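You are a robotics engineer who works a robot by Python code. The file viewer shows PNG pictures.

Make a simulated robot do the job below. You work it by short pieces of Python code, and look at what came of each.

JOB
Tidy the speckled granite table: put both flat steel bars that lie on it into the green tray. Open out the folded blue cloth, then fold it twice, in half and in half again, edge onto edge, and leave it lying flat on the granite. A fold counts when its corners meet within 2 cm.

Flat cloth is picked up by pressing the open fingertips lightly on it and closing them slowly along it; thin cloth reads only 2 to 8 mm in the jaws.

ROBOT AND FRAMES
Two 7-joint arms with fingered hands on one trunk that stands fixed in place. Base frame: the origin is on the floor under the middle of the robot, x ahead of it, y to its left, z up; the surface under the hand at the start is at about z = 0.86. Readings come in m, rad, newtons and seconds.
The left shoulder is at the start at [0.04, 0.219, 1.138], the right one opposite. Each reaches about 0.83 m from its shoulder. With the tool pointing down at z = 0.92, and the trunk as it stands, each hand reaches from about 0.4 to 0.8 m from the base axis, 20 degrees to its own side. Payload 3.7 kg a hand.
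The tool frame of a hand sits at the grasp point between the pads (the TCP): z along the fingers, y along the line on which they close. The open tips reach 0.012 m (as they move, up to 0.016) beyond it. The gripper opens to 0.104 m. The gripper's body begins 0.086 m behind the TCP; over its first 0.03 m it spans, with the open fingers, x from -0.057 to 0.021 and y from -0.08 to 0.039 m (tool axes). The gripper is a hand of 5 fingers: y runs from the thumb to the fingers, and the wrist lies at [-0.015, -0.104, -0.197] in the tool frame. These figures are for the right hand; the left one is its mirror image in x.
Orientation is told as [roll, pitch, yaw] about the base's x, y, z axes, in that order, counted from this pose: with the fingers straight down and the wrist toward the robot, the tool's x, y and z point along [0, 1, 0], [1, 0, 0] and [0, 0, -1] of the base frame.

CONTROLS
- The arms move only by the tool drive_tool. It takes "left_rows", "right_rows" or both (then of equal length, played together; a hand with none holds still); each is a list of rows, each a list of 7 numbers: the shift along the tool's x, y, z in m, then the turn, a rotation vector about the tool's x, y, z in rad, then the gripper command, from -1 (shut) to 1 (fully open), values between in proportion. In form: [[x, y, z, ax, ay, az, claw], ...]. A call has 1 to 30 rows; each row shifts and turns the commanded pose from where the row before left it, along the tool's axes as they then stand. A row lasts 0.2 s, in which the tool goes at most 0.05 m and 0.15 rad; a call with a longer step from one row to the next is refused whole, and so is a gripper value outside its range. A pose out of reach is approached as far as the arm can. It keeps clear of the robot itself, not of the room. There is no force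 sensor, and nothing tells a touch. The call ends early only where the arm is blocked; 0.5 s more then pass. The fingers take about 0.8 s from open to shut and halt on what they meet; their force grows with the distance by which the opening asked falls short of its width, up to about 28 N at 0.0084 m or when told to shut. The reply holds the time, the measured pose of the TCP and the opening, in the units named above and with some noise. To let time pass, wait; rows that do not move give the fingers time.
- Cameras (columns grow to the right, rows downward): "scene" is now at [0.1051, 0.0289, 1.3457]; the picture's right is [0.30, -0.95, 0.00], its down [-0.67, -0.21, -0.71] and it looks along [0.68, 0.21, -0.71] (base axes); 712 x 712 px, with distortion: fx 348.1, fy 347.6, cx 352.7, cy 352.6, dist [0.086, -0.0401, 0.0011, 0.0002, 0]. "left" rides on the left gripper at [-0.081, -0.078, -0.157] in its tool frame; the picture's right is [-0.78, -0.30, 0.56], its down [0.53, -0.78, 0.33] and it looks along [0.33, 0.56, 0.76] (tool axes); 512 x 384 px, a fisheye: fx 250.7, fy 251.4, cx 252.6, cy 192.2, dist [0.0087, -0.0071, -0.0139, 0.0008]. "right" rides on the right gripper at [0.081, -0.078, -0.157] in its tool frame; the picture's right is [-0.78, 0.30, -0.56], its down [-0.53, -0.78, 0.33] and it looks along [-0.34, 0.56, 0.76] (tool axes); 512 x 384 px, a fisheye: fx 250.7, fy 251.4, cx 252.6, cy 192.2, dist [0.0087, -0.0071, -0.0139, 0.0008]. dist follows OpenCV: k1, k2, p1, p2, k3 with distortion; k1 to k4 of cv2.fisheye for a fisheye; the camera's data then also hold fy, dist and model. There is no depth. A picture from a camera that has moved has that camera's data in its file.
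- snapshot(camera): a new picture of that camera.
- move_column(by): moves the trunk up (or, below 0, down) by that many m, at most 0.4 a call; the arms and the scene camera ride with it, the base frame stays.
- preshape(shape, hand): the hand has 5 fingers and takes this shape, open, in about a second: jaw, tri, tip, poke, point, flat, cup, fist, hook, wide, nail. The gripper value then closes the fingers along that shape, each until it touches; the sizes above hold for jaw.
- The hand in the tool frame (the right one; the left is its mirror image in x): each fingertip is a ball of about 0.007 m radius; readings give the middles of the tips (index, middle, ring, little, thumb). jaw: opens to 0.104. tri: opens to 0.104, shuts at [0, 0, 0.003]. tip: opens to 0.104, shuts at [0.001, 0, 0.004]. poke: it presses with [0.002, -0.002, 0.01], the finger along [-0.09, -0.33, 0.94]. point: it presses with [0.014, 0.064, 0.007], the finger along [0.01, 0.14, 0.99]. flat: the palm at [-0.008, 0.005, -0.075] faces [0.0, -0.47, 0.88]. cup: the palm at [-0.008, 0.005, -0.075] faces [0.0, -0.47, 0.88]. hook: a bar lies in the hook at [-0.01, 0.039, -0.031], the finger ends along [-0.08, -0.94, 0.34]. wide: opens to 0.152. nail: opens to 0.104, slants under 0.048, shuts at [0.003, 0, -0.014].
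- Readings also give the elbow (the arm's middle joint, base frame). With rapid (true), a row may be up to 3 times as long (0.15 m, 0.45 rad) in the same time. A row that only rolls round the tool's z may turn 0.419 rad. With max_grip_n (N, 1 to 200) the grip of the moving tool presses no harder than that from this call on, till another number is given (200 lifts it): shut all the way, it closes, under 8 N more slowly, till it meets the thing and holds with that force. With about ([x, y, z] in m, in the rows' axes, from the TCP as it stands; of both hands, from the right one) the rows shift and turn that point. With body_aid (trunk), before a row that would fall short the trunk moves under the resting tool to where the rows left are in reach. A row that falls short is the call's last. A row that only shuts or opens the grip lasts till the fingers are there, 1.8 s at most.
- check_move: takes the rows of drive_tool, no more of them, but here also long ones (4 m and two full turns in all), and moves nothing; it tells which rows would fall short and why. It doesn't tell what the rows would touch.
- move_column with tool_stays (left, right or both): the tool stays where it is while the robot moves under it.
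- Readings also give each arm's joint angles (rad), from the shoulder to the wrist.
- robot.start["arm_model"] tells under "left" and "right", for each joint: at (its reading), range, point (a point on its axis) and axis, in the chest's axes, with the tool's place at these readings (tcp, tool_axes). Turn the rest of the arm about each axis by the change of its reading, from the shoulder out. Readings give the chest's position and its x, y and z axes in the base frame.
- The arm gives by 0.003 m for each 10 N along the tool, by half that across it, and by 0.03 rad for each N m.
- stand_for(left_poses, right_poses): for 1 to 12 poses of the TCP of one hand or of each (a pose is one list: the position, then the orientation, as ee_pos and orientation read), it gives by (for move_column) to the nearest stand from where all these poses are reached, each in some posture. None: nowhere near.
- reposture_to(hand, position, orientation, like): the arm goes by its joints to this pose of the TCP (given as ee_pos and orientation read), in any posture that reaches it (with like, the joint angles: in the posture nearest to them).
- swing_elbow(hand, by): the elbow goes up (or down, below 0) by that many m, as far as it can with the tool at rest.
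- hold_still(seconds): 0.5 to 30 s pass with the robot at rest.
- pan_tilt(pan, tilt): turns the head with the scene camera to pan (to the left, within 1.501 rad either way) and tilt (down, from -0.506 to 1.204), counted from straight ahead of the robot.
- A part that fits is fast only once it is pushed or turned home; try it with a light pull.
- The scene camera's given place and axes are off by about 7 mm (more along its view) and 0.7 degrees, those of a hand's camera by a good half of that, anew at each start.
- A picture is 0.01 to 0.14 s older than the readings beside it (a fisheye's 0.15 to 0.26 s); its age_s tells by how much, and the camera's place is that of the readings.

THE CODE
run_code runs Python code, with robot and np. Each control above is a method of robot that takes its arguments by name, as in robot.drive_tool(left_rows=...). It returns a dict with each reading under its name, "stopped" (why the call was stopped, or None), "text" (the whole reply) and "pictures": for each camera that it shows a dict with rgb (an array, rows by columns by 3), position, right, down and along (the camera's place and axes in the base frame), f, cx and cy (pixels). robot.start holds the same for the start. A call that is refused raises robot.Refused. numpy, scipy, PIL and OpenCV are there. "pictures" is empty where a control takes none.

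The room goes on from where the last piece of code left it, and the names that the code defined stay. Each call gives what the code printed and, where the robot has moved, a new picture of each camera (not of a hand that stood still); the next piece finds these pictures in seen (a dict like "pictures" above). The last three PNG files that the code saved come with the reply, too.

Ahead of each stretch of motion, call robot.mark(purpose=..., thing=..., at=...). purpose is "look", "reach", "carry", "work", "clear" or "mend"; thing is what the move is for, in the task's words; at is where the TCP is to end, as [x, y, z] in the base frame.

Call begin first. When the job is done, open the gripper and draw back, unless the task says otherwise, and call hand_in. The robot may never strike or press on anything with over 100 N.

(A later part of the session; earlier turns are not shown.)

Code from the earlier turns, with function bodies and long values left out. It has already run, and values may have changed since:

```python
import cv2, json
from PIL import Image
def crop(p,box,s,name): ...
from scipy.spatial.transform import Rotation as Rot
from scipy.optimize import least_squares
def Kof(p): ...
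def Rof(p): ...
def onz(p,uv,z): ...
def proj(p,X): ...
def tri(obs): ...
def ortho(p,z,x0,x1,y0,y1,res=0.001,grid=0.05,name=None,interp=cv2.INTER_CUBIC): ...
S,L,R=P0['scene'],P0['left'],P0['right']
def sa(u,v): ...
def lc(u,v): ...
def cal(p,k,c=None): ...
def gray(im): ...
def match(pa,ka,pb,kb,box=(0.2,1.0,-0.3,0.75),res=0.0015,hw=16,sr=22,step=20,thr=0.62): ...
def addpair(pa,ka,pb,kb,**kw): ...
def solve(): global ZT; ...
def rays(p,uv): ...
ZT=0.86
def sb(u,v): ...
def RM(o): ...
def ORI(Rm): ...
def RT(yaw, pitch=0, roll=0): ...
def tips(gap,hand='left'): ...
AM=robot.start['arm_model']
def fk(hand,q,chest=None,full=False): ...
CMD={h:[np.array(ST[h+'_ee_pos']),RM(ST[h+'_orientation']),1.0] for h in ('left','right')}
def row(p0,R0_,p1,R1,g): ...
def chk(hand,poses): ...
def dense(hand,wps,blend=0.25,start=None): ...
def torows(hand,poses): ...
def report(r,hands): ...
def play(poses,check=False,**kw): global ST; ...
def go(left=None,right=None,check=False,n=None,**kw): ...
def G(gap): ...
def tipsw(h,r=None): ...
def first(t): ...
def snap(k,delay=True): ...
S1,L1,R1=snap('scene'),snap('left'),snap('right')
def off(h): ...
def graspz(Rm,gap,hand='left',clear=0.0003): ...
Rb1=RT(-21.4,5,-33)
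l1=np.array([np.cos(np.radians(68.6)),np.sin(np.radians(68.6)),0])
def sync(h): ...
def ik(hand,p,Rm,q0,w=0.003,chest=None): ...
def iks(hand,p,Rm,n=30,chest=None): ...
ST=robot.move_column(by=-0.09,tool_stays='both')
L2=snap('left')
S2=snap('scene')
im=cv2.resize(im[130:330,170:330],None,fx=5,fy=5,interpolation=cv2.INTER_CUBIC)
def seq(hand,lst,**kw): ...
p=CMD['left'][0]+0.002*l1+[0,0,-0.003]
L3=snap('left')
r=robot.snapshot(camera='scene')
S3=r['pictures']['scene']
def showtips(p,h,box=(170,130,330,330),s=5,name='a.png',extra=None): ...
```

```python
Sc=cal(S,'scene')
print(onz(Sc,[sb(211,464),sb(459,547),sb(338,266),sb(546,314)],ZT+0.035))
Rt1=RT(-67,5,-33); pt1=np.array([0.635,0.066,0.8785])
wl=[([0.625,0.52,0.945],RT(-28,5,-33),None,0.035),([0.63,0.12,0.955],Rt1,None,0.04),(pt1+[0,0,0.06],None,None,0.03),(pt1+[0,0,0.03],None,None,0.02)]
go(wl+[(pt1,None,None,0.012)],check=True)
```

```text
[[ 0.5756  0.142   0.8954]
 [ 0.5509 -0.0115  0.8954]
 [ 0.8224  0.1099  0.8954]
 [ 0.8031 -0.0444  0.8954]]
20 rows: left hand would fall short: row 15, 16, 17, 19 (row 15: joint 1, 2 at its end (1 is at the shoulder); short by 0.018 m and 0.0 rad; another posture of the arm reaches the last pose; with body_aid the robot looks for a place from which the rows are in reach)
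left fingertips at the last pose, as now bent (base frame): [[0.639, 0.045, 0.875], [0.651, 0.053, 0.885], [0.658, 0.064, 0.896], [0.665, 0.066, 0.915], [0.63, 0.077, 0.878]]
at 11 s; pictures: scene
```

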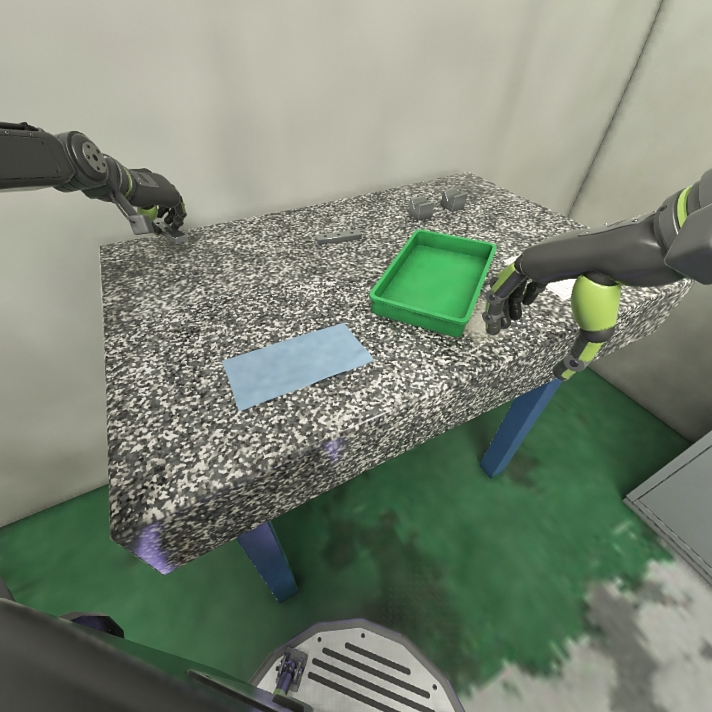

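```python
for yaw in (-75,-85,-97):
  for pt in ([0.63,0.085],[0.62,0.075]):
    Rt1=RT(yaw,5,-33); pt1=np.r_[pt,0.8785]
    t=chk('left',[([0.625,0.52,0.945],RT(-28,5,-33)),([0.625,0.32,0.95],RT((yaw-28)/2,5,-33)),([0.63,0.12,0.955],Rt1),(pt1+[0,0,0.06],Rt1),(pt1+[0,0,0.03],Rt1),(pt1,Rt1)])['text']
    q,e=ik('left',pt1,Rt1,np.array([-1.0,2.4,0.3,1.5,2.0,-0.5,-0.5]))
    print(yaw,pt,first(t)[:150],np.round(q,2),round(e,4))
```

```text
-75 [0.63, 0.085] left hand would fall short: row 5, 6 (row 5: joint 1, 2 at its end (1 is at the shoulder); short by 0.03 m and 0.0 rad; another posture of the arm rea [-1.15  2.57  0.92  1.59  1.63 -0.25 -0.4 ] 0.0152
-75 [0.62, 0.075] left hand would fall short: row 5, 6 (row 5: joint 1, 2 at its end (1 is at the shoulder); short by 0.03 m and 0.0 rad; another posture of the arm rea [-1.15  2.57  0.94  1.63  1.49 -0.27 -0.26] 0.0151
-85 [0.63, 0.085] left hand would fall short: row 5, 6 (row 5: joint 1, 2 at its end (1 is at the shoulder); short by 0.03 m and 0.0 rad; another posture of the arm rea [-1.15  2.57  0.9   1.52  2.4  -0.27 -1.27] 0.0152
-85 [0.62, 0.075] left hand would fall short: row 5, 6 (row 5: joint 1, 2 at its end (1 is at the shoulder); short by 0.02 m and 0.0 rad; another posture of the arm rea [-1.15  2.57  0.91  1.56  2.26 -0.26 -1.12] 0.0142
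-97 [0.63, 0.085] left hand would fall short: row 4, 5, 6 (row 4: joint 1, 2 at its end (1 is at the shoulder); short by 0.019 m and 0.0 rad; another posture of the arm [-1.15  2.57  0.87  1.45  2.86 -0.42 -1.85] 0.0221
-97 [0.62, 0.075] left hand would fall short: row 4, 5, 6 (row 4: joint 1, 2 at its end (1 is at the shoulder); short by 0.019 m and 0.0 rad; another posture of the arm [-1.15  2.57  0.88  1.48  2.83 -0.4  -1.81] 0.02
at 11 s; pictures: scene
```

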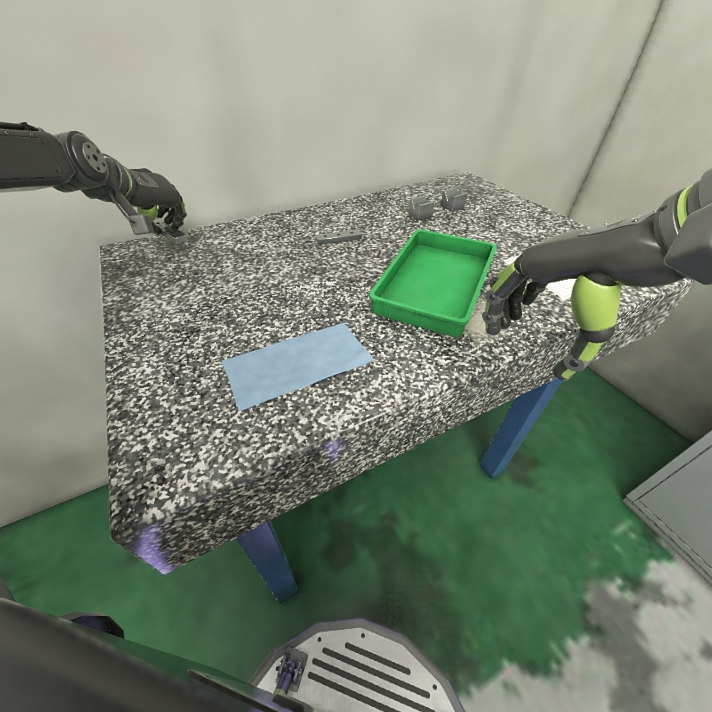

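```python
def iktrack(hand,q,poses,w=0.003,chest=None):
    for p,Rm in poses:
        for _ in range(2): q,e=ik(hand,np.array(p),Rm,q,w,chest)
    return q,e
def simj(hand,qa,qb,pr=False,n=21):
    P=[];T=[];E=[]
    up0=fk(hand,qa)[1].T@[0,0,1]
    for s in np.linspace(0,1,n):
        p,Rm,pts=fk(hand,qa+(qb-qa)*s,full=True); P.append(p); T.append(np.degrees(np.arccos(np.clip((Rm@up0)[2],-1,1)))); E.append(pts[3])
    P=np.array(P); d=P[-1]-P[0]; tt=np.clip((P-P[0])@d/(d@d+1e-9),0,1); dev=np.linalg.norm(P-P[0]-tt[:,None]*d,axis=1).max()
    if pr:
        for p,t,e in zip(P[::2],T[::2],E[::2]): print(np.round(p,3),round(t,1),np.round(e,2))
    return dict(dev=round(dev,3),zmin=round(P[:,2].min(),3),zmax=round(P[:,2].max(),3),tilt=round(max(T),1),wall=round(((P[:,0]+P[:,1])/2**.5).max(),3),elb=round(np.array(E)[:,2].min(),3))
q0=np.array(ST['left_joint angles']); p0,Ra=CMD['left'][:2]
def ikelbow(hand,p,Rm,q0,ez,chest=None):
    rg=np.array(AM[hand]['range']); q0=np.clip(q0,rg[:,0]+1e-3,rg[:,1]-1e-3)
    def f(q):
        a,b,pts=fk(hand,q,chest,True); return np.r_[(a-p),0.2*Rot.from_matrix(b@Rm.T).as_rotvec(),0.2*(pts[3][2]-ez),0.0005*(q-q0)]
    s=least_squares(f,q0,bounds=(rg[:,0],rg[:,1])); return s.x,np.linalg.norm(s.fun[:6])
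for A,ya in (([0.60,0.55,0.97],-25),([0.53,0.48,0.98],-30),([0.48,0.44,0.98],-35)):
    qa,e=iktrack('left',q0,[(p0+(np.array(A)-p0)*s,RT(-21.4+(ya+21.4)*s,5,-33)) for s in np.linspace(0.2,1,5)])
    print(A,np.round(qa,2),round(e,4))
    for B,yb in (([0.63,0.09,0.97],-60),([0.63,0.09,0.97],-40),([0.56,0.25,0.98],-45)):
        for ez in (1.0,1.05,1.1):
            qb,e=ikelbow('left',np.array(B),RT(yb,5,-33),np.array([1.3,0.7,-1.3,1.5,1.6,-0.8,-0.3]),ez)
            print('   ',B,yb,ez,np.round(qb,2),round(e,4),simj('left',qa,qb))
```

```text
[0.6, 0.55, 0.97] [-0.59  2.32  0.06  1.28  2.48 -0.33 -0.86] 0.0
    [0.63, 0.09, 0.97] -60 1.0 [ 1.37  0.48 -0.98  1.56  0.94 -1.25 -0.28] 0.0 {'dev': np.float64(0.221), 'zmin': np.float64(0.77), 'zmax': np.float64(0.97), 'tilt': np.float64(29.2), 'wall': np.float64(0.816), 'elb': np.float64(0.933)}
    [0.63, 0.09, 0.97] -60 1.05 [ 1.56  0.56 -1.27  1.56  1.09 -1.08 -0.17] 0.0 {'dev': np.float64(0.214), 'zmin': np.float64(0.777), 'zmax': np.float64(0.972), 'tilt': np.float64(32.2), 'wall': np.float64(0.818), 'elb': np.float64(0.959)}
    [0.63, 0.09, 0.97] -60 1.1 [ 1.77  0.59 -1.57  1.56  1.21 -0.91 -0.08] 0.0 {'dev': np.float64(0.212), 'zmin': np.float64(0.778), 'zmax': np.float64(0.974), 'tilt': np.float64(35.8), 'wall': np.float64(0.819), 'elb': np.float64(0.977)}
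    [0.63, 0.09, 0.97] -40 1.0 [ 1.38  0.36 -1.    1.56  0.65 -1.47  0.07] 0.0 {'dev': np.float64(0.261), 'zmin': np.float64(0.734), 'zmax': np.float64(0.97), 'tilt': np.float64(33.5), 'wall': np.float64(0.815), 'elb': np.float64(0.92)}
    [0.63, 0.09, 0.97] -40 1.05 [ 1.56  0.44 -1.28  1.56  0.81 -1.34  0.22] 0.0 {'dev': np.float64(0.253), 'zmin': np.float64(0.743), 'zmax': np.float64(0.97), 'tilt': np.float64(37.3), 'wall': np.float64(0.816), 'elb': np.float64(0.946)}
    [0.63, 0.09, 0.97] -40 1.1 [ 1.75  0.47 -1.55  1.56  0.95 -1.19  0.34] 0.0 {'dev': np.float64(0.249), 'zmin': np.float64(0.746), 'zmax': np.float64(0.97), 'tilt': np.float64(41.2), 'wall': np.float64(0.818), 'elb': np.float64(0.964)}
    [0.56, 0.25, 0.98] -45 1.0 [ 1.28  0.91 -0.85  1.92  0.99 -1.36 -0.12] 0.0 {'dev': np.float64(0.185), 'zmin': np.float64(0.842), 'zmax': np.float64(0.98), 'tilt': np.float64(23.5), 'wall': np.float64(0.813), 'elb': np.float64(0.979)}
    [0.56, 0.25, 0.98] -45 1.05 [ 1.55  1.01 -1.22  1.92  1.08 -1.19 -0.02] 0.0 {'dev': np.float64(0.185), 'zmin': np.float64(0.844), 'zmax': np.float64(0.98), 'tilt': np.float64(25.3), 'wall': np.float64(0.813), 'elb': np.float64(1.01)}
    [0.56, 0.25, 0.98] -45 1.1 [ 1.88  1.03 -1.63  1.92  1.16 -1.03  0.07] 0.0 {'dev': np.float64(0.193), 'zmin': np.float64(0.839), 'zmax': np.float64(0.98), 'tilt': np.float64(28.7), 'wall': np.float64(0.813), 'elb': np.float64(1.027)}
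[0.53, 0.48, 0.98] [-0.25  2.44 -0.22  1.73  2.49 -0.15 -0.81] 0.0
    [0.63, 0.09, 0.97] -60 1.0 [ 1.37  0.48 -0.98  1.56  0.94 -1.25 -0.28] 0.0 {'dev': np.float64(0.153), 'zmin': np.float64(0.825), 'zmax': np.float64(0.98), 'tilt': np.float64(24.4), 'wall': np.float64(0.721), 'elb': np.float64(0.95)}
    [0.63, 0.09, 0.97] -60 1.05 [ 1.56  0.56 -1.27  1.56  1.09 -1.08 -0.17] 0.0 {'dev': np.float64(0.151), 'zmin': np.float64(0.827), 'zmax': np.float64(0.98), 'tilt': np.float64(29.2), 'wall': np.float64(0.724), 'elb': np.float64(0.977)}
    [0.63, 0.09, 0.97] -60 1.1 [ 1.77  0.59 -1.57  1.56  1.21 -0.91 -0.08] 0.0 {'dev': np.float64(0.153), 'zmin': np.float64(0.827), 'zmax': np.float64(0.981), 'tilt': np.float64(34.3), 'wall': np.float64(0.728), 'elb': np.float64(0.995)}
    [0.63, 0.09, 0.97] -40 1.0 [ 1.38  0.36 -1.    1.56  0.65 -1.47  0.07] 0.0 {'dev': np.float64(0.187), 'zmin': np.float64(0.792), 'zmax': np.float64(0.98), 'tilt': np.float64(27.3), 'wall': np.float64(0.718), 'elb': np.float64(0.939)}
    [0.63, 0.09, 0.97] -40 1.05 [ 1.56  0.44 -1.28  1.56  0.81 -1.34  0.22] 0.0 {'dev': np.float64(0.185), 'zmin': np.float64(0.795), 'zmax': np.float64(0.98), 'tilt': np.float64(32.8), 'wall': np.float64(0.72), 'elb': np.float64(0.965)}
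    [0.63, 0.09, 0.97] -40 1.1 [ 1.75  0.47 -1.55  1.56  0.95 -1.19  0.34] 0.0 {'dev': np.float64(0.185), 'zmin': np.float64(0.797), 'zmax': np.float64(0.98), 'tilt': np.float64(38.3), 'wall': np.float64(0.723), 'elb': np.float64(0.984)}
    [0.56, 0.25, 0.98] -45 1.0 [ 1.28  0.91 -0.85  1.92  0.99 -1.36 -0.12] 0.0 {'dev': np.float64(0.125), 'zmin': np.float64(0.874), 'zmax': np.float64(0.98), 'tilt': np.float64(19.4), 'wall': np.float64(0.714), 'elb': np.float64(0.988)}
    [0.56, 0.25, 0.98] -45 1.05 [ 1.55  1.01 -1.22  1.92  1.08 -1.19 -0.02] 0.0 {'dev': np.float64(0.128), 'zmin': np.float64(0.873), 'zmax': np.float64(0.98), 'tilt': np.float64(23.0), 'wall': np.float64(0.714), 'elb': np.float64(1.018)}
    [0.56, 0.25, 0.98] -45 1.1 [ 1.88  1.03 -1.63  1.92  1.16 -1.03  0.07] 0.0 {'dev': np.float64(0.134), 'zmin': np.float64(0.866), 'zmax': np.float64(0.983), 'tilt': np.float64(28.2), 'wall': np.float64(0.716), 'elb': np.float64(1.035)}
[0.48, 0.44, 0.98] [-0.06  2.47 -0.33  1.97  2.48 -0.09 -0.85] 0.0
    [0.63, 0.09, 0.97] -60 1.0 [ 1.37  0.48 -0.98  1.56  0.94 -1.25 -0.28] 0.0 {'dev': np.float64(0.122), 'zmin': np.float64(0.857), 'zmax': np.float64(0.98), 'tilt': np.float64(21.3), 'wall': np.float64(0.664), 'elb': np.float64(0.958)}
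    [0.63, 0.09, 0.97] -60 1.05 [ 1.56  0.56 -1.27  1.56  1.09 -1.08 -0.17] 0.0 {'dev': np.float64(0.122), 'zmin': np.float64(0.857), 'zmax': np.float64(0.98), 'tilt': np.float64(26.9), 'wall': np.float64(0.669), 'elb': np.float64(0.985)}
    [0.63, 0.09, 0.97] -60 1.1 [ 1.77  0.59 -1.57  1.56  1.21 -0.91 -0.08] 0.0 {'dev': np.float64(0.123), 'zmin': np.float64(0.856), 'zmax': np.float64(0.98), 'tilt': np.float64(32.7), 'wall': np.float64(0.673), 'elb': np.float64(1.003)}
    [0.63, 0.09, 0.97] -40 1.0 [ 1.38  0.36 -1.    1.56  0.65 -1.47  0.07] 0.0 {'dev': np.float64(0.152), 'zmin': np.float64(0.826), 'zmax': np.float64(0.98), 'tilt': np.float64(23.3), 'wall': np.float64(0.658), 'elb': np.float64(0.948)}
    [0.63, 0.09, 0.97] -40 1.05 [ 1.56  0.44 -1.28  1.56  0.81 -1.34  0.22] 0.0 {'dev': np.float64(0.152), 'zmin': np.float64(0.826), 'zmax': np.float64(0.98), 'tilt': np.float64(29.7), 'wall': np.float64(0.661), 'elb': np.float64(0.975)}
    [0.63, 0.09, 0.97] -40 1.1 [ 1.75  0.47 -1.55  1.56  0.95 -1.19  0.34] 0.0 {'dev': np.float64(0.151), 'zmin': np.float64(0.826), 'zmax': np.float64(0.98), 'tilt': np.float64(36.0), 'wall': np.float64(0.664), 'elb': np.float64(0.993)}
    [0.56, 0.25, 0.98] -45 1.0 [ 1.28  0.91 -0.85  1.92  0.99 -1.36 -0.12] 0.0 {'dev': np.float64(0.091), 'zmin': np.float64(0.894), 'zmax': np.float64(0.98), 'tilt': np.float64(16.3), 'wall': np.float64(0.651), 'elb': np.float64(0.991)}
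    [0.56, 0.25, 0.98] -45 1.05 [ 1.55  1.01 -1.22  1.92  1.08 -1.19 -0.02] 0.0 {'dev': np.float64(0.094), 'zmin': np.float64(0.891), 'zmax': np.float64(0.98), 'tilt': np.float64(20.9), 'wall': np.float64(0.651), 'elb': np.float64(1.022)}
    [0.56, 0.25, 0.98] -45 1.1 [ 1.88  1.03 -1.63  1.92  1.16 -1.03  0.07] 0.0 {'dev': np.float64(0.101), 'zmin': np.float64(0.884), 'zmax': np.float64(0.981), 'tilt': np.float64(26.9), 'wall': np.float64(0.654), 'elb': np.float64(1.039)}
at 11 s; pictures: none, as the robot has not moved
```

```python
def fl(d): return {k:float(v) for k,v in d.items()}
for A,ya in (([0.48,0.45,1.0],-35),([0.46,0.50,1.0],-30),([0.45,0.42,1.0],-45)):
    qa,e=iktrack('left',q0,[(p0+(np.array(A)-p0)*s,RT(-21.4+(ya+21.4)*s,5,-33)) for s in np.linspace(0.2,1,5)])
    print(A,np.round(qa,2),round(e,4),first(chk('left',[([0.62,0.575,0.96],Rb1),(A,RT(ya,5,-33))])['text']))
    for B,yb in (([0.50,0.36,1.0],-45),([0.52,0.28,1.0],-55),([0.56,0.2,1.0],-60)):
        for ez in (0.98,1.03):
            qb,e=ikelbow('left',np.array(B),RT(yb,5,-33),np.array([1.3,0.7,-1.3,1.5,1.6,-0.8,-0.3]),ez)
            print('   ',B,yb,ez,np.round(qb,2),round(e,4),fl(simj('left',qa,qb)))
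```

```text
[0.48, 0.45, 1.0] [-0.    2.44 -0.31  1.93  2.47 -0.19 -0.86] 0.0 every row is in reach
    [0.5, 0.36, 1.0] -45 0.98 [ 0.92  1.15 -0.32  1.99  1.21 -1.41 -0.38] 0.0 {'dev': 0.058, 'zmin': 0.957, 'zmax': 1.0, 'tilt': 8.8, 'wall': 0.658, 'elb': 0.98}
    [0.5, 0.36, 1.0] -45 1.03 [ 1.23  1.32 -0.77  1.99  1.31 -1.21 -0.32] 0.0 {'dev': 0.062, 'zmin': 0.954, 'zmax': 1.0, 'tilt': 10.8, 'wall': 0.658, 'elb': 1.03}
    [0.52, 0.28, 1.0] -55 0.98 [ 1.1   1.   -0.52  1.98  1.21 -1.41 -0.39] 0.0 {'dev': 0.072, 'zmin': 0.938, 'zmax': 1.0, 'tilt': 12.1, 'wall': 0.658, 'elb': 0.98}
    [0.52, 0.28, 1.0] -55 1.03 [ 1.37  1.15 -0.91  1.98  1.31 -1.21 -0.33] 0.0 {'dev': 0.073, 'zmin': 0.937, 'zmax': 1.0, 'tilt': 15.0, 'wall': 0.658, 'elb': 1.024}
    [0.56, 0.2, 1.0] -60 0.98 [ 1.22  0.77 -0.67  1.86  1.1  -1.42 -0.38] 0.0 {'dev': 0.088, 'zmin': 0.914, 'zmax': 1.0, 'tilt': 15.0, 'wall': 0.658, 'elb': 0.971}
    [0.56, 0.2, 1.0] -60 1.03 [ 1.44  0.9  -1.    1.86  1.22 -1.22 -0.3 ] 0.0 {'dev': 0.087, 'zmin': 0.914, 'zmax': 1.0, 'tilt': 19.0, 'wall': 0.658, 'elb': 1.007}
[0.46, 0.5, 1.0] [ 0.08  2.4  -0.43  1.89  2.46 -0.22 -0.89] 0.0 every row is in reach
    [0.5, 0.36, 1.0] -45 0.98 [ 0.92  1.15 -0.32  1.99  1.21 -1.41 -0.38] 0.0 {'dev': 0.063, 'zmin': 0.947, 'zmax': 1.0, 'tilt': 10.0, 'wall': 0.679, 'elb': 0.98}
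    [0.5, 0.36, 1.0] -45 1.03 [ 1.23  1.32 -0.77  1.99  1.31 -1.21 -0.32] 0.0 {'dev': 0.066, 'zmin': 0.945, 'zmax': 1.0, 'tilt': 11.7, 'wall': 0.679, 'elb': 1.03}
    [0.52, 0.28, 1.0] -55 0.98 [ 1.1   1.   -0.52  1.98  1.21 -1.41 -0.39] 0.0 {'dev': 0.078, 'zmin': 0.928, 'zmax': 1.0, 'tilt': 13.1, 'wall': 0.679, 'elb': 0.98}
    [0.52, 0.28, 1.0] -55 1.03 [ 1.37  1.15 -0.91  1.98  1.31 -1.21 -0.33] 0.0 {'dev': 0.079, 'zmin': 0.928, 'zmax': 1.0, 'tilt': 15.6, 'wall': 0.679, 'elb': 1.025}
    [0.56, 0.2, 1.0] -60 0.98 [ 1.22  0.77 -0.67  1.86  1.1  -1.42 -0.38] 0.0 {'dev': 0.097, 'zmin': 0.904, 'zmax': 1.0, 'tilt': 15.7, 'wall': 0.679, 'elb': 0.972}
    [0.56, 0.2, 1.0] -60 1.03 [ 1.44  0.9  -1.    1.86  1.22 -1.22 -0.3 ] 0.0 {'dev': 0.096, 'zmin': 0.905, 'zmax': 1.0, 'tilt': 19.2, 'wall': 0.679, 'elb': 1.008}
[0.45, 0.42, 1.0] [ 0.18  2.32 -0.34  2.02  2.42 -0.3  -1.  ] 0.0 every row is in reach
    [0.5, 0.36, 1.0] -45 0.98 [ 0.92  1.15 -0.32  1.99  1.21 -1.41 -0.38] 0.0 {'dev': 0.038, 'zmin': 0.967, 'zmax': 1.0, 'tilt': 5.5, 'wall': 0.615, 'elb': 0.98}
    [0.5, 0.36, 1.0] -45 1.03 [ 1.23  1.32 -0.77  1.99  1.31 -1.21 -0.32] 0.0 {'dev': 0.039, 'zmin': 0.963, 'zmax': 1.0, 'tilt': 7.8, 'wall': 0.615, 'elb': 1.03}
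    [0.52, 0.28, 1.0] -55 0.98 [ 1.1   1.   -0.52  1.98  1.21 -1.41 -0.39] 0.0 {'dev': 0.052, 'zmin': 0.951, 'zmax': 1.0, 'tilt': 8.3, 'wall': 0.615, 'elb': 0.98}
    [0.52, 0.28, 1.0] -55 1.03 [ 1.37  1.15 -0.91  1.98  1.31 -1.21 -0.33] 0.0 {'dev': 0.053, 'zmin': 0.949, 'zmax': 1.0, 'tilt': 11.6, 'wall': 0.615, 'elb': 1.025}
    [0.56, 0.2, 1.0] -60 0.98 [ 1.22  0.77 -0.67  1.86  1.1  -1.42 -0.38] 0.0 {'dev': 0.069, 'zmin': 0.931, 'zmax': 1.0, 'tilt': 11.1, 'wall': 0.615, 'elb': 0.973}
    [0.56, 0.2, 1.0] -60 1.03 [ 1.44  0.9  -1.    1.86  1.22 -1.22 -0.3 ] 0.0 {'dev': 0.069, 'zmin': 0.931, 'zmax': 1.0, 'tilt': 15.3, 'wall': 0.616, 'elb': 1.009}
at 11 s; pictures: scene
```

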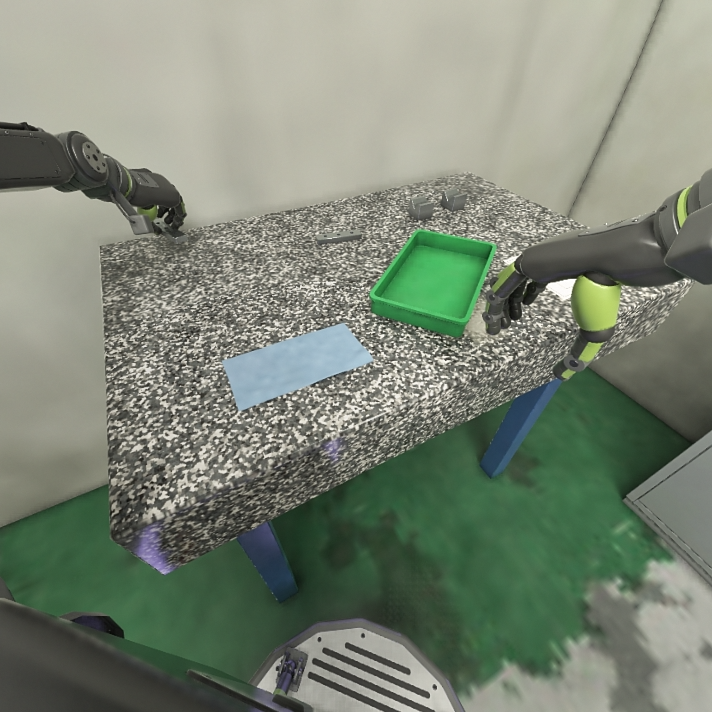

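```python
robot.mark(purpose='carry',thing='first flat steel bar',at=[0.635,0.066,0.878])
go([([0.615,0.57,0.95],RT(-24,5,-33),None,0.03),([0.455,0.42,0.995],RT(-45,5,-33),None,0.035)])
print(ST['left_fingertips'])
qa=np.array(ST['left_joint angles'])
for B,yb in (([0.50,0.36,0.995],-45),([0.51,0.31,0.995],-50),([0.52,0.28,0.995],-55)):
    for ez in (0.98,1.03):
        qb,e=ikelbow('left',np.array(B),RT(yb,5,-33),np.array([1.3,0.7,-1.3,1.5,1.6,-0.8,-0.3]),ez)
        print('   ',B,yb,ez,np.round(qb,2),round(e,4),fl(simj('left',qa,qb)))
```

```text
left pos [0.455, 0.4202, 0.9939] err mm [ 0.   0.2 -1.1] rot [-0.008 -0.004 -0.002] gap 0.0 q [0.204, 2.213, -0.3, 2.019, 2.161, -0.363, -0.78] elbow [0.0206, 0.4776, 1.2351]
stopped None clock 13.9 chest [0.0015, 0.0016, 1.0461]
[[-0.0055, 0.0016, 0.0035], [0.0119, 0.0024, 0.0033], [0.0271, 0.0036, 0.0], [0.0427, 0.0059, -0.0116], [0.0017, 0.0089, -0.0027]]
    [0.5, 0.36, 0.995] -45 0.98 [ 0.9   1.16 -0.33  2.    1.2  -1.39 -0.38] 0.0 {'dev': 0.029, 'zmin': 0.968, 'zmax': 0.995, 'tilt': 3.7, 'wall': 0.617, 'elb': 0.98}
    [0.5, 0.36, 0.995] -45 1.03 [ 1.22  1.33 -0.78  2.    1.3  -1.19 -0.31] 0.0 {'dev': 0.032, 'zmin': 0.963, 'zmax': 0.995, 'tilt': 6.1, 'wall': 0.617, 'elb': 1.03}
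    [0.51, 0.31, 0.995] -50 0.98 [ 1.03  1.07 -0.47  2.01  1.19 -1.4  -0.35] 0.0 {'dev': 0.041, 'zmin': 0.956, 'zmax': 0.995, 'tilt': 5.7, 'wall': 0.617, 'elb': 0.98}
    [0.51, 0.31, 0.995] -50 1.03 [ 1.32  1.23 -0.88  2.01  1.28 -1.2  -0.28] 0.0 {'dev': 0.043, 'zmin': 0.953, 'zmax': 0.995, 'tilt': 8.6, 'wall': 0.617, 'elb': 1.028}
    [0.52, 0.28, 0.995] -55 0.98 [ 1.09  1.01 -0.54  1.99  1.2  -1.39 -0.39] 0.0 {'dev': 0.045, 'zmin': 0.951, 'zmax': 0.995, 'tilt': 6.6, 'wall': 0.617, 'elb': 0.98}
    [0.52, 0.28, 0.995] -55 1.03 [ 1.36  1.16 -0.93  1.99  1.31 -1.19 -0.32] 0.0 {'dev': 0.046, 'zmin': 0.95, 'zmax': 0.995, 'tilt': 9.9, 'wall': 0.617, 'elb': 1.025}
at 14 s; pictures: scene, left
```

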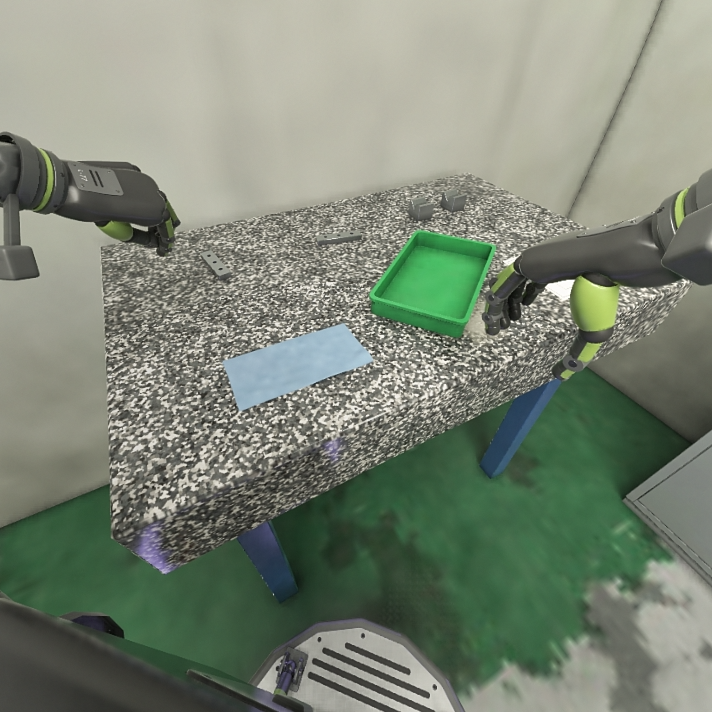

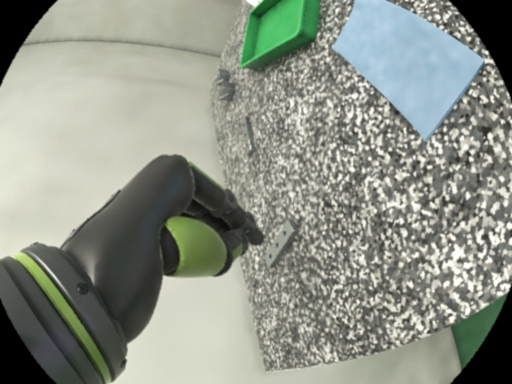

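```python
L4,S4=snap('left'),snap('scene')
addpair(S,'scene',L4,'left',sr=8); addpair(S,'scene',S4,'scene',sr=6,step=30); solve()
ortho(cal(L4,'left'),ZT+0.012,0.52,0.68,0.38,0.58,res=0.0002,grid=0.02,name='a.png')
ortho(cal(S4,'scene'),ZT+0.012,0.52,0.68,0.38,0.58,res=0.0002,grid=0.02,name='b.png')
crop(L4,(322,0,492,150),6,'c.png')
```

```text
scene left 211
scene scene 169
scene left 337 med err mm 0.1381484351560294
scene right 255 med err mm 0.16849177031717072
left right 231 med err mm 0.18423040994225265
scene left 261 med err mm 0.20096035769365192
scene right 287 med err mm 0.21898964425691217
left left 205 med err mm 0.23876899491172118
right right 188 med err mm 0.25467783573292224
scene scene 176 med err mm 0.07382294427879094
left left 330 med err mm 0.16554364375260555
scene left 259 med err mm 0.185344493897708
scene scene 172 med err mm 0.120773129305801
scene left 211 med err mm 0.27691974317237517
scene scene 169 med err mm 0.11231081583379313
{'scene': array([ 0.0005,  0.0061,  0.0114, -0.0078,  0.0006, -0.0024]), 'left': array([ 0.0021, -0.0048, -0.0037, -0.0025,  0.0094,  0.0006]), 'right': array([ 0.002 , -0.0003,  0.0049, -0.0033,  0.0001, -0.0006])} 0.8609409100349552 sd z 0.0013392245453058998
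at 14 s; pictures: a.png, b.png, c.png
```

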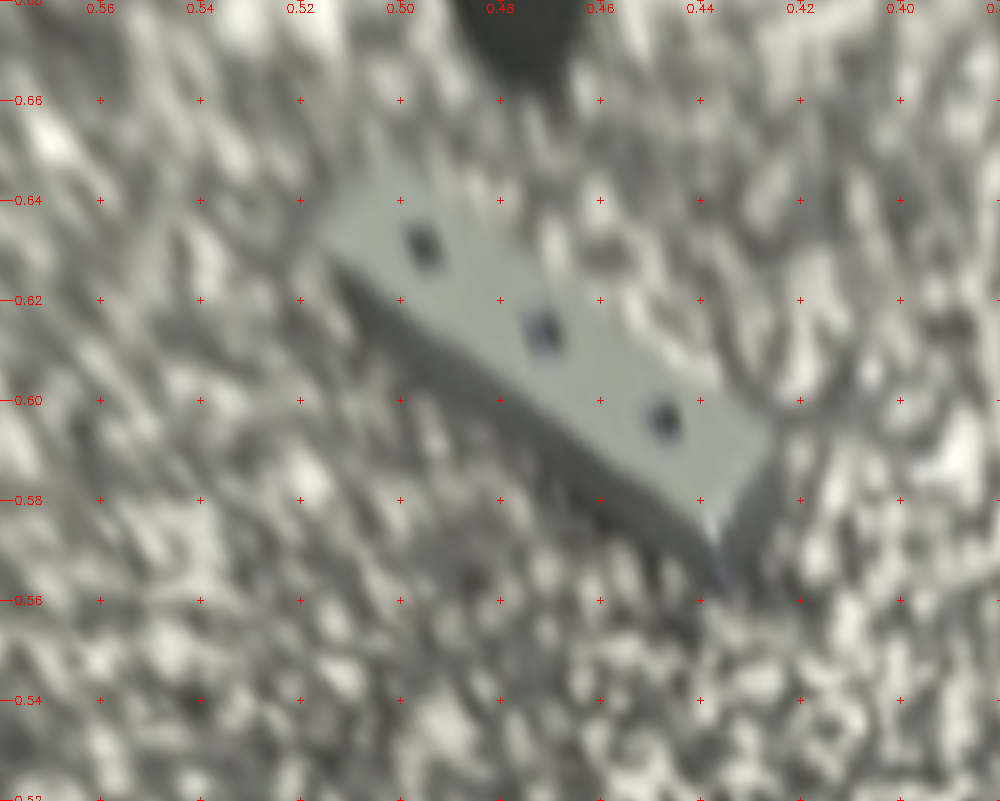

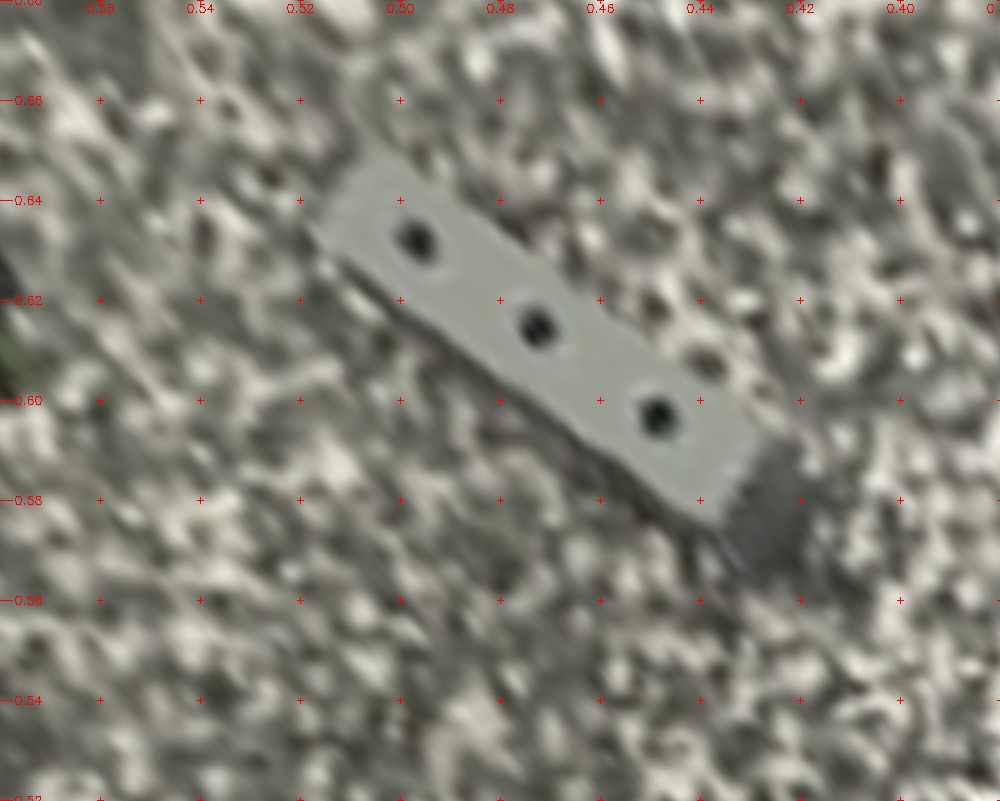

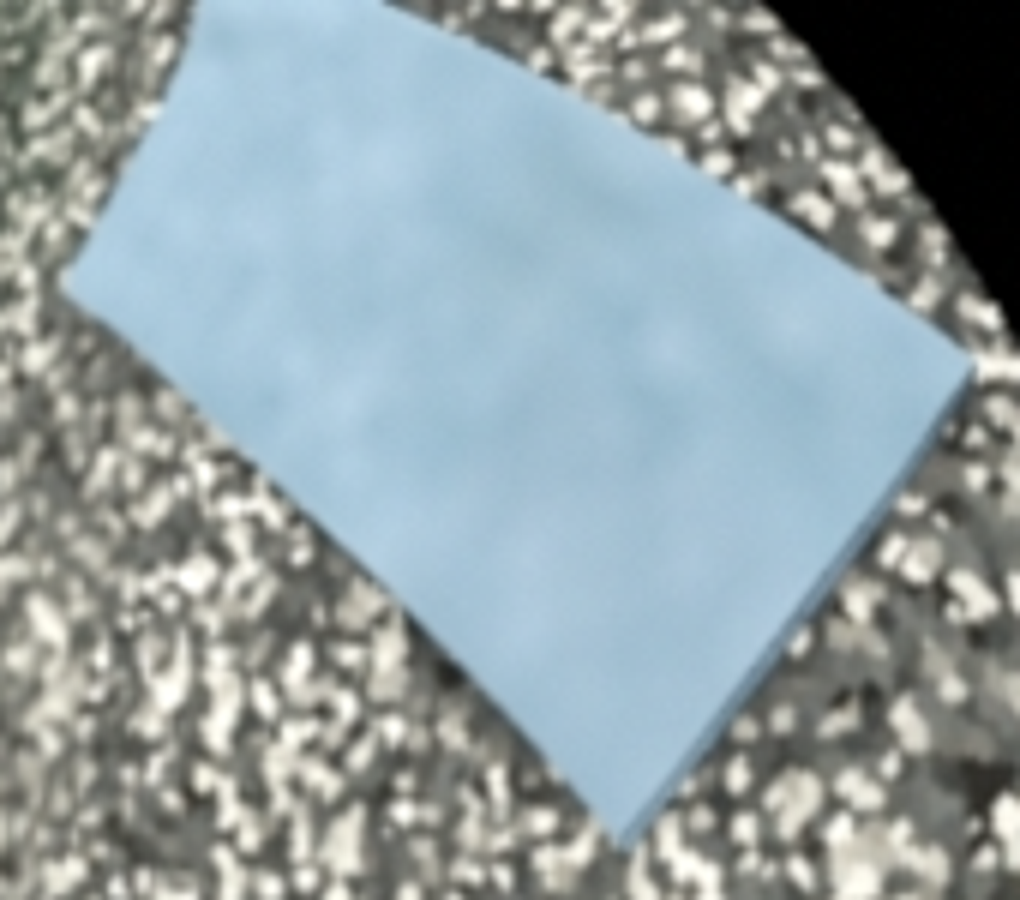

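```python
qa=np.array(ST['left_joint angles'])
Rg1=RT(-29,2,0); pg1=np.array([0.6138,0.4715,0.872])
for B in ([0.52,0.42,0.98],[0.55,0.44,0.98],[0.58,0.455,0.98]):
    for ez in (0.99,1.02,1.05):
        qb,e=ikelbow('left',np.array(B),Rg1,np.array([1.3,0.9,-1.0,1.5,1.3,-1.3,-0.3]),ez)
        print('   ',B,ez,np.round(qb,2),round(e,4),fl(simj('left',qa,qb)))
for ez in (0.99,1.02,1.05,1.08):
    print(ikelbow('left',pg1,Rg1,np.array([1.3,0.9,-1.0,1.5,1.3,-1.3,-0.3]),ez))
```

```text
[0.52, 0.42, 0.98] 0.99 [ 1.12  1.03 -0.39  1.41  1.39 -1.64 -0.32] 0.0 {'dev': 0.062, 'zmin': 0.974, 'zmax': 1.002, 'tilt': 33.0, 'wall': 0.679, 'elb': 0.99}
    [0.52, 0.42, 0.98] 1.02 [ 1.27  1.15 -0.69  1.41  1.55 -1.49 -0.31] 0.0 {'dev': 0.07, 'zmin': 0.965, 'zmax': 0.999, 'tilt': 33.0, 'wall': 0.676, 'elb': 1.018}
    [0.52, 0.42, 0.98] 1.05 [ 1.52  1.22 -1.07  1.41  1.69 -1.37 -0.31] 0.0 {'dev': 0.08, 'zmin': 0.953, 'zmax': 0.998, 'tilt': 33.0, 'wall': 0.673, 'elb': 1.039}
    [0.55, 0.44, 0.98] 0.99 [ 1.19  0.9  -0.32  1.21  1.24 -1.7  -0.47] 0.0 {'dev': 0.09, 'zmin': 0.976, 'zmax': 1.014, 'tilt': 33.0, 'wall': 0.723, 'elb': 0.987}
    [0.55, 0.44, 0.98] 1.02 [ 1.32  1.04 -0.66  1.21  1.47 -1.54 -0.43] 0.0 {'dev': 0.092, 'zmin': 0.965, 'zmax': 1.006, 'tilt': 33.0, 'wall': 0.715, 'elb': 1.013}
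    [0.55, 0.44, 0.98] 1.05 [ 1.52  1.12 -1.04  1.21  1.66 -1.4  -0.43] 0.0 {'dev': 0.099, 'zmin': 0.95, 'zmax': 1.002, 'tilt': 33.0, 'wall': 0.708, 'elb': 1.032}
    [0.58, 0.455, 0.98] 0.99 [ 1.28  0.61  0.09  0.98  0.71 -1.86 -0.73] 0.0001 {'dev': 0.158, 'zmin': 0.98, 'zmax': 1.063, 'tilt': 33.0, 'wall': 0.789, 'elb': 0.973}
    [0.58, 0.455, 0.98] 1.02 [ 1.36  0.88 -0.52  0.98  1.29 -1.61 -0.57] 0.0 {'dev': 0.12, 'zmin': 0.968, 'zmax': 1.019, 'tilt': 33.0, 'wall': 0.758, 'elb': 1.004}
    [0.58, 0.455, 0.98] 1.05 [ 1.52  0.99 -0.95  0.98  1.57 -1.46 -0.55] 0.0 {'dev': 0.118, 'zmin': 0.948, 'zmax': 1.007, 'tilt': 33.0, 'wall': 0.746, 'elb': 1.024}
(array([ 1.2377,  0.8266, -0.5811,  0.7712,  1.3288, -1.381 , -0.7623]), np.float64(6.473464647631498e-06))
(array([ 1.3902,  0.9193, -1.0482,  0.7713,  1.6716, -1.2356, -0.7516]), np.float64(3.3796476982124204e-06))
(array([ 1.5773,  0.9534, -1.4995,  0.7714,  1.9814, -1.1143, -0.7859]), np.float64(4.875895823303805e-06))
(array([ 1.7684,  0.9362, -1.9478,  0.7716,  2.3079, -1.0114, -0.8618]), np.float64(8.847012099711812e-06))
at 14 s; pictures: none, as the robot has not moved
```

```python
B=np.array([0.56,0.445,0.98])
qb,e=ikelbow('left',B,Rg1,np.array([1.3,0.9,-1.0,1.5,1.3,-1.3,-0.3]),1.035)
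robot.mark(purpose='mend',thing='first flat steel bar',at=[0.614,0.472,0.872])
try:
    ST=robot.reposture_to(hand='left',position=[float(v) for v in B],orientation=[float(v) for v in ORI(Rg1)],like=[float(v) for v in qb])
    CMD['left'][0]=B;CMD['left'][1]=Rg1; report(ST,['left'])
    go([(pg1+[-0.003,-0.002,0.05],None,G(0.048),0.03),(pg1,None,None,0.015)],check=True)
except robot.Refused as ex: print('refused',ex)
```

```text
left pos [0.5593, 0.4451, 0.9803] err mm [-0.7  0.1  0.3] rot [-0.004 -0.001 -0.001] gap 0.0 q [1.426, 1.038, -0.803, 1.143, 1.527, -1.503, -0.456] elbow [0.2126, 0.4828, 1.0312]
stopped None clock 16.8 chest [0.0012, 0.0008, 1.0411]
8 rows: every row is in reach
left fingertips at the last pose, as now bent (base frame): [[0.612, 0.464, 0.869], [0.621, 0.481, 0.869], [0.63, 0.493, 0.872], [0.64, 0.506, 0.884], [0.623, 0.468, 0.875]]
at 17 s; pictures: scene, left
```

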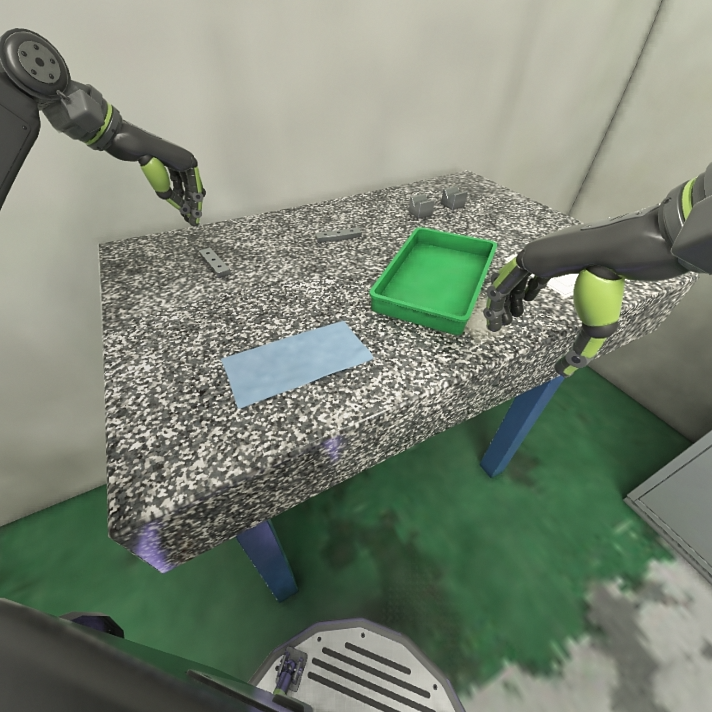

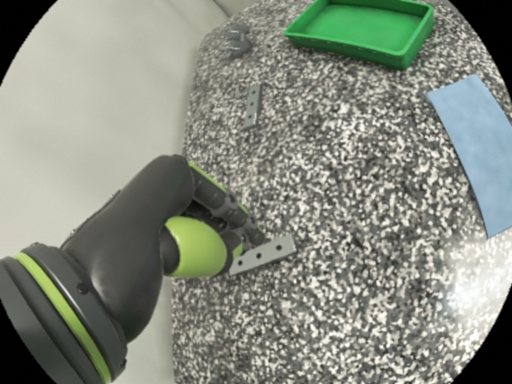

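```python
L5=snap('left')
lb=np.array([np.cos(np.radians(54.2)),np.sin(np.radians(54.2)),0])
pg1=np.array([0.6138,0.4715,0.8715])-0.002*lb
go([(pg1+[-0.003,-0.002,0.04],None,G(0.046),0.03),(pg1,None,None,0.014)])
print(tipsw('left')-[0,0,ZT], ST['left_fingertips'])
```

```text
left pos [0.6135, 0.4701, 0.8731] err mm [0.9 0.2 1.6] rot [-0.004 -0.003 -0.001] gap 0.0447 q [1.307, 0.885, -0.798, 0.796, 1.494, -1.319, -0.733] elbow [0.2466, 0.4547, 0.9989]
stopped None clock 18.6 chest [0.0018, 0.0016, 1.0417]
[[0.6369 0.4501 0.0096]
 [0.6453 0.4653 0.0095]
 [0.653  0.4791 0.0131]
 [0.6619 0.4929 0.0247]
 [0.5861 0.4849 0.0083]] [[-0.0061, 0.03, 0.0038], [0.0113, 0.03, 0.0038], [0.0271, 0.0302, 0.0002], [0.0434, 0.0317, -0.0114], [-0.0004, -0.0313, 0.0026]]
at 19 s; pictures: scene, left
```

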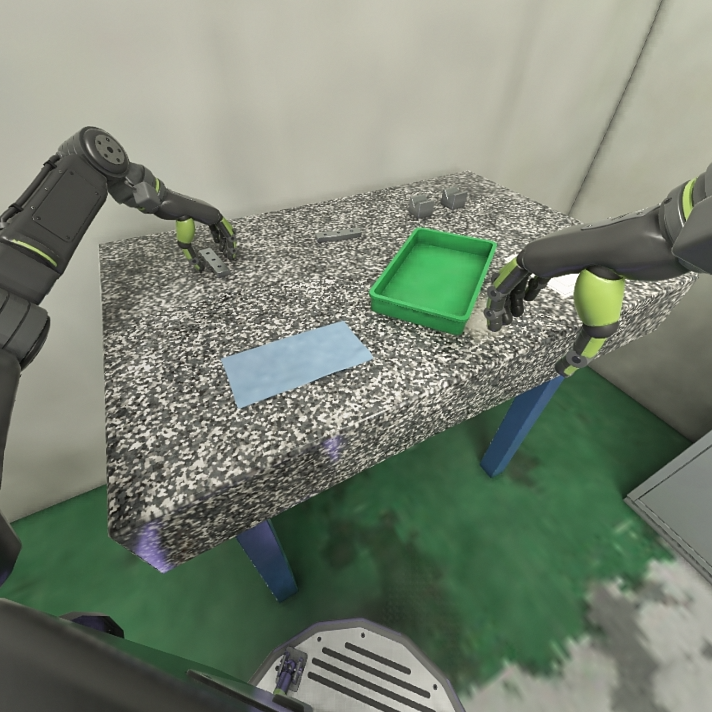

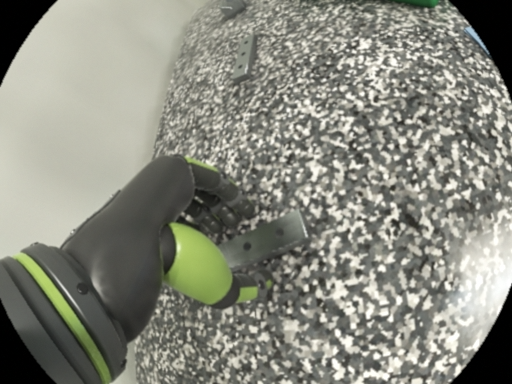

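```python
p=CMD['left'][0]+[0,0,-0.002]
seq('left',[(p,None,G(0.04)),(None,None,G(0.03)),(None,None,-1)],max_grip_n=15)
print(tipsw('left')-[0,0,ZT], ST['left_fingertips'])
if 0.018<ST['left_finger_gap']<0.032:
    robot.mark(purpose='carry',thing='first flat steel bar',at=[0.63,0.066,0.875])
    seq('left',[(p+[0,0,0.007],None,None),(p+[0,-0.004,0.02],None,None),(p+[0,-0.015,0.035],None,None)])
    print(tipsw('left')-[0,0,ZT], ST['left_fingertips'])
    showtips(snap('left'),'left')
```

```text
left pos [0.6144, 0.469, 0.8711] err mm [ 1.8 -0.9  1.6] rot [-0.004 -0.001 -0.001] gap 0.027 q [1.304, 0.885, -0.796, 0.794, 1.494, -1.318, -0.735] elbow [0.2466, 0.4547, 0.9989]
stopped None clock 20.1 chest [0.0019, 0.0017, 1.0417]
[[0.6274 0.4545 0.0077]
 [0.6372 0.4687 0.0075]
 [0.6471 0.4826 0.0106]
 [0.6508 0.4982 0.0226]
 [0.6009 0.474  0.0089]] [[-0.0063, 0.0183, 0.0032], [0.0108, 0.02, 0.0034], [0.0278, 0.022, 0.0003], [0.0432, 0.0181, -0.0119], [-0.0022, -0.0143, 0.0007]]
left pos [0.6131, 0.4553, 0.904] err mm [ 0.5  0.4 -0.5] rot [-0.001  0.    -0.001] gap 0.0243 q [1.356, 0.887, -0.799, 0.859, 1.464, -1.37, -0.649] elbow [0.2496, 0.4567, 1.011]
stopped None clock 21.1 chest [0.0019, 0.0002, 1.0411]
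[[0.6258 0.4415 0.0394]
 [0.6356 0.4556 0.0405]
 [0.6462 0.4694 0.0432]
 [0.6497 0.4841 0.0565]
 [0.5996 0.4603 0.0419]] [[-0.0059, 0.0177, 0.0043], [0.0112, 0.0194, 0.0032], [0.0284, 0.0221, 0.0006], [0.0429, 0.0185, -0.0128], [-0.0022, -0.0143, 0.0007]]
at 21 s; pictures: scene, left, a.png
```

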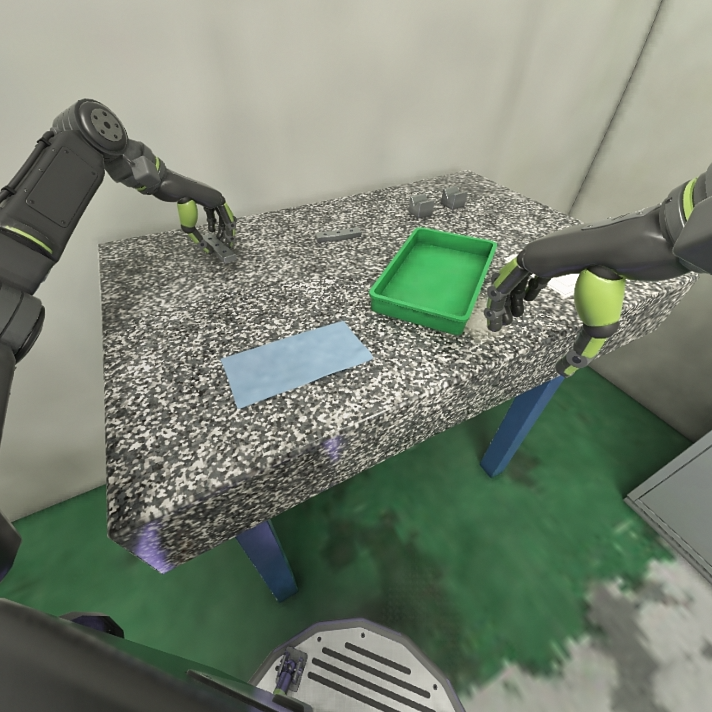

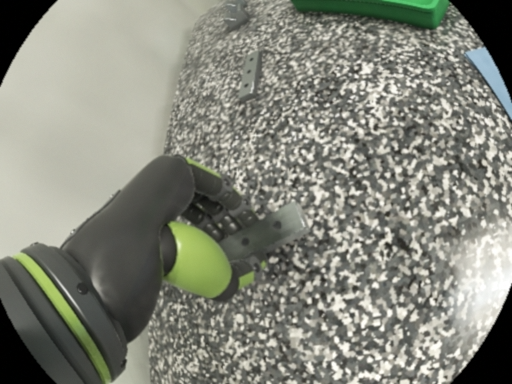

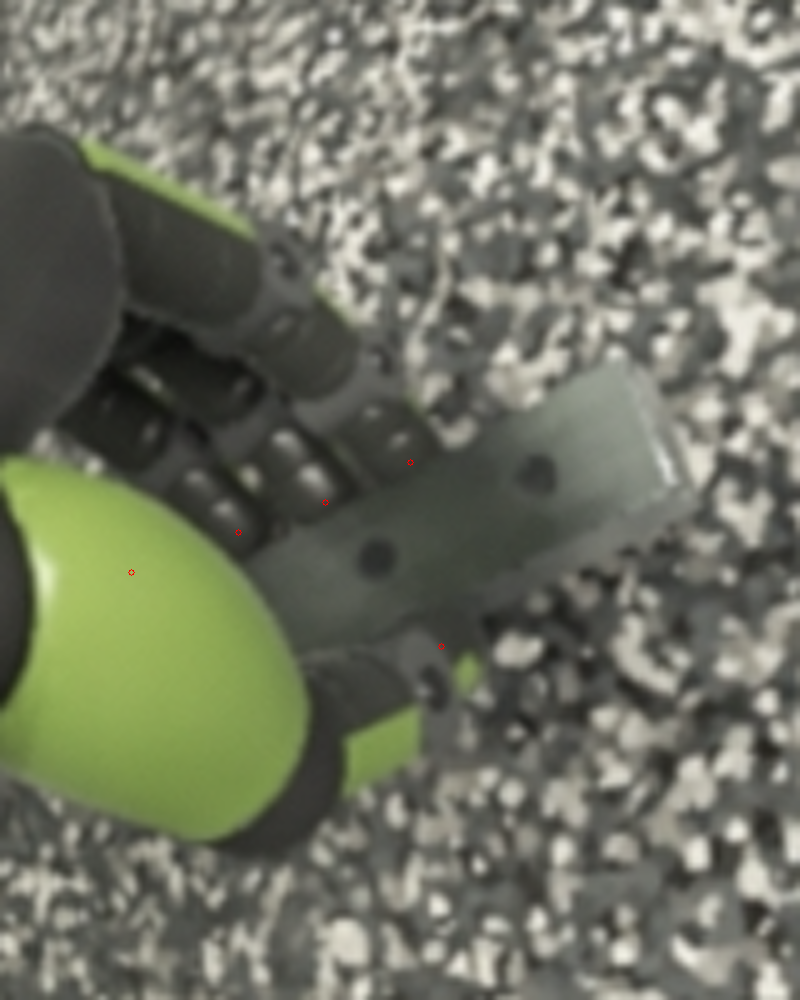

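```python
Rt1=RT(-20,2,0); pt1=np.array([0.712,0.055,0.8755])
wl=[([0.635,0.36,0.935],None,None,0.035),([0.705,0.075,0.935],Rt1,None,0.04),(pt1+[0,0,0.025],None,None,0.025),(pt1,None,None,0.012)]
t=chk('left',[(w[0],Rt1) for w in wl])['text']; print(first(t))
if t.startswith('every'):
    robot.mark(purpose='carry',thing='first flat steel bar',at=[float(v) for v in pt1])
    go(wl); print(tipsw('left')-[0,0,ZT], ST['left_fingertips'])
```

```text
every row is in reach
left pos [0.7136, 0.0536, 0.8765] err mm [ 1.6 -1.4  1. ] rot [-0.003 -0.002  0.001] gap 0.022 q [1.463, 0.126, -1.094, 0.747, 1.012, -1.124, 0.215] elbow [0.356, 0.2407, 1.0148]
stopped None clock 24.5 chest [0.0033, 0.0001, 1.0388]
[[0.7284 0.042  0.0119]
 [0.7357 0.0564 0.0124]
 [0.7431 0.0712 0.0153]
 [0.7431 0.0885 0.0277]
 [0.6988 0.0596 0.0128]] [[-0.0059, 0.0177, 0.0043], [0.0102, 0.0197, 0.0039], [0.0266, 0.0217, 0.001], [0.0428, 0.0163, -0.0116], [0.0006, -0.0161, 0.0021]]
at 25 s; pictures: scene, left
```

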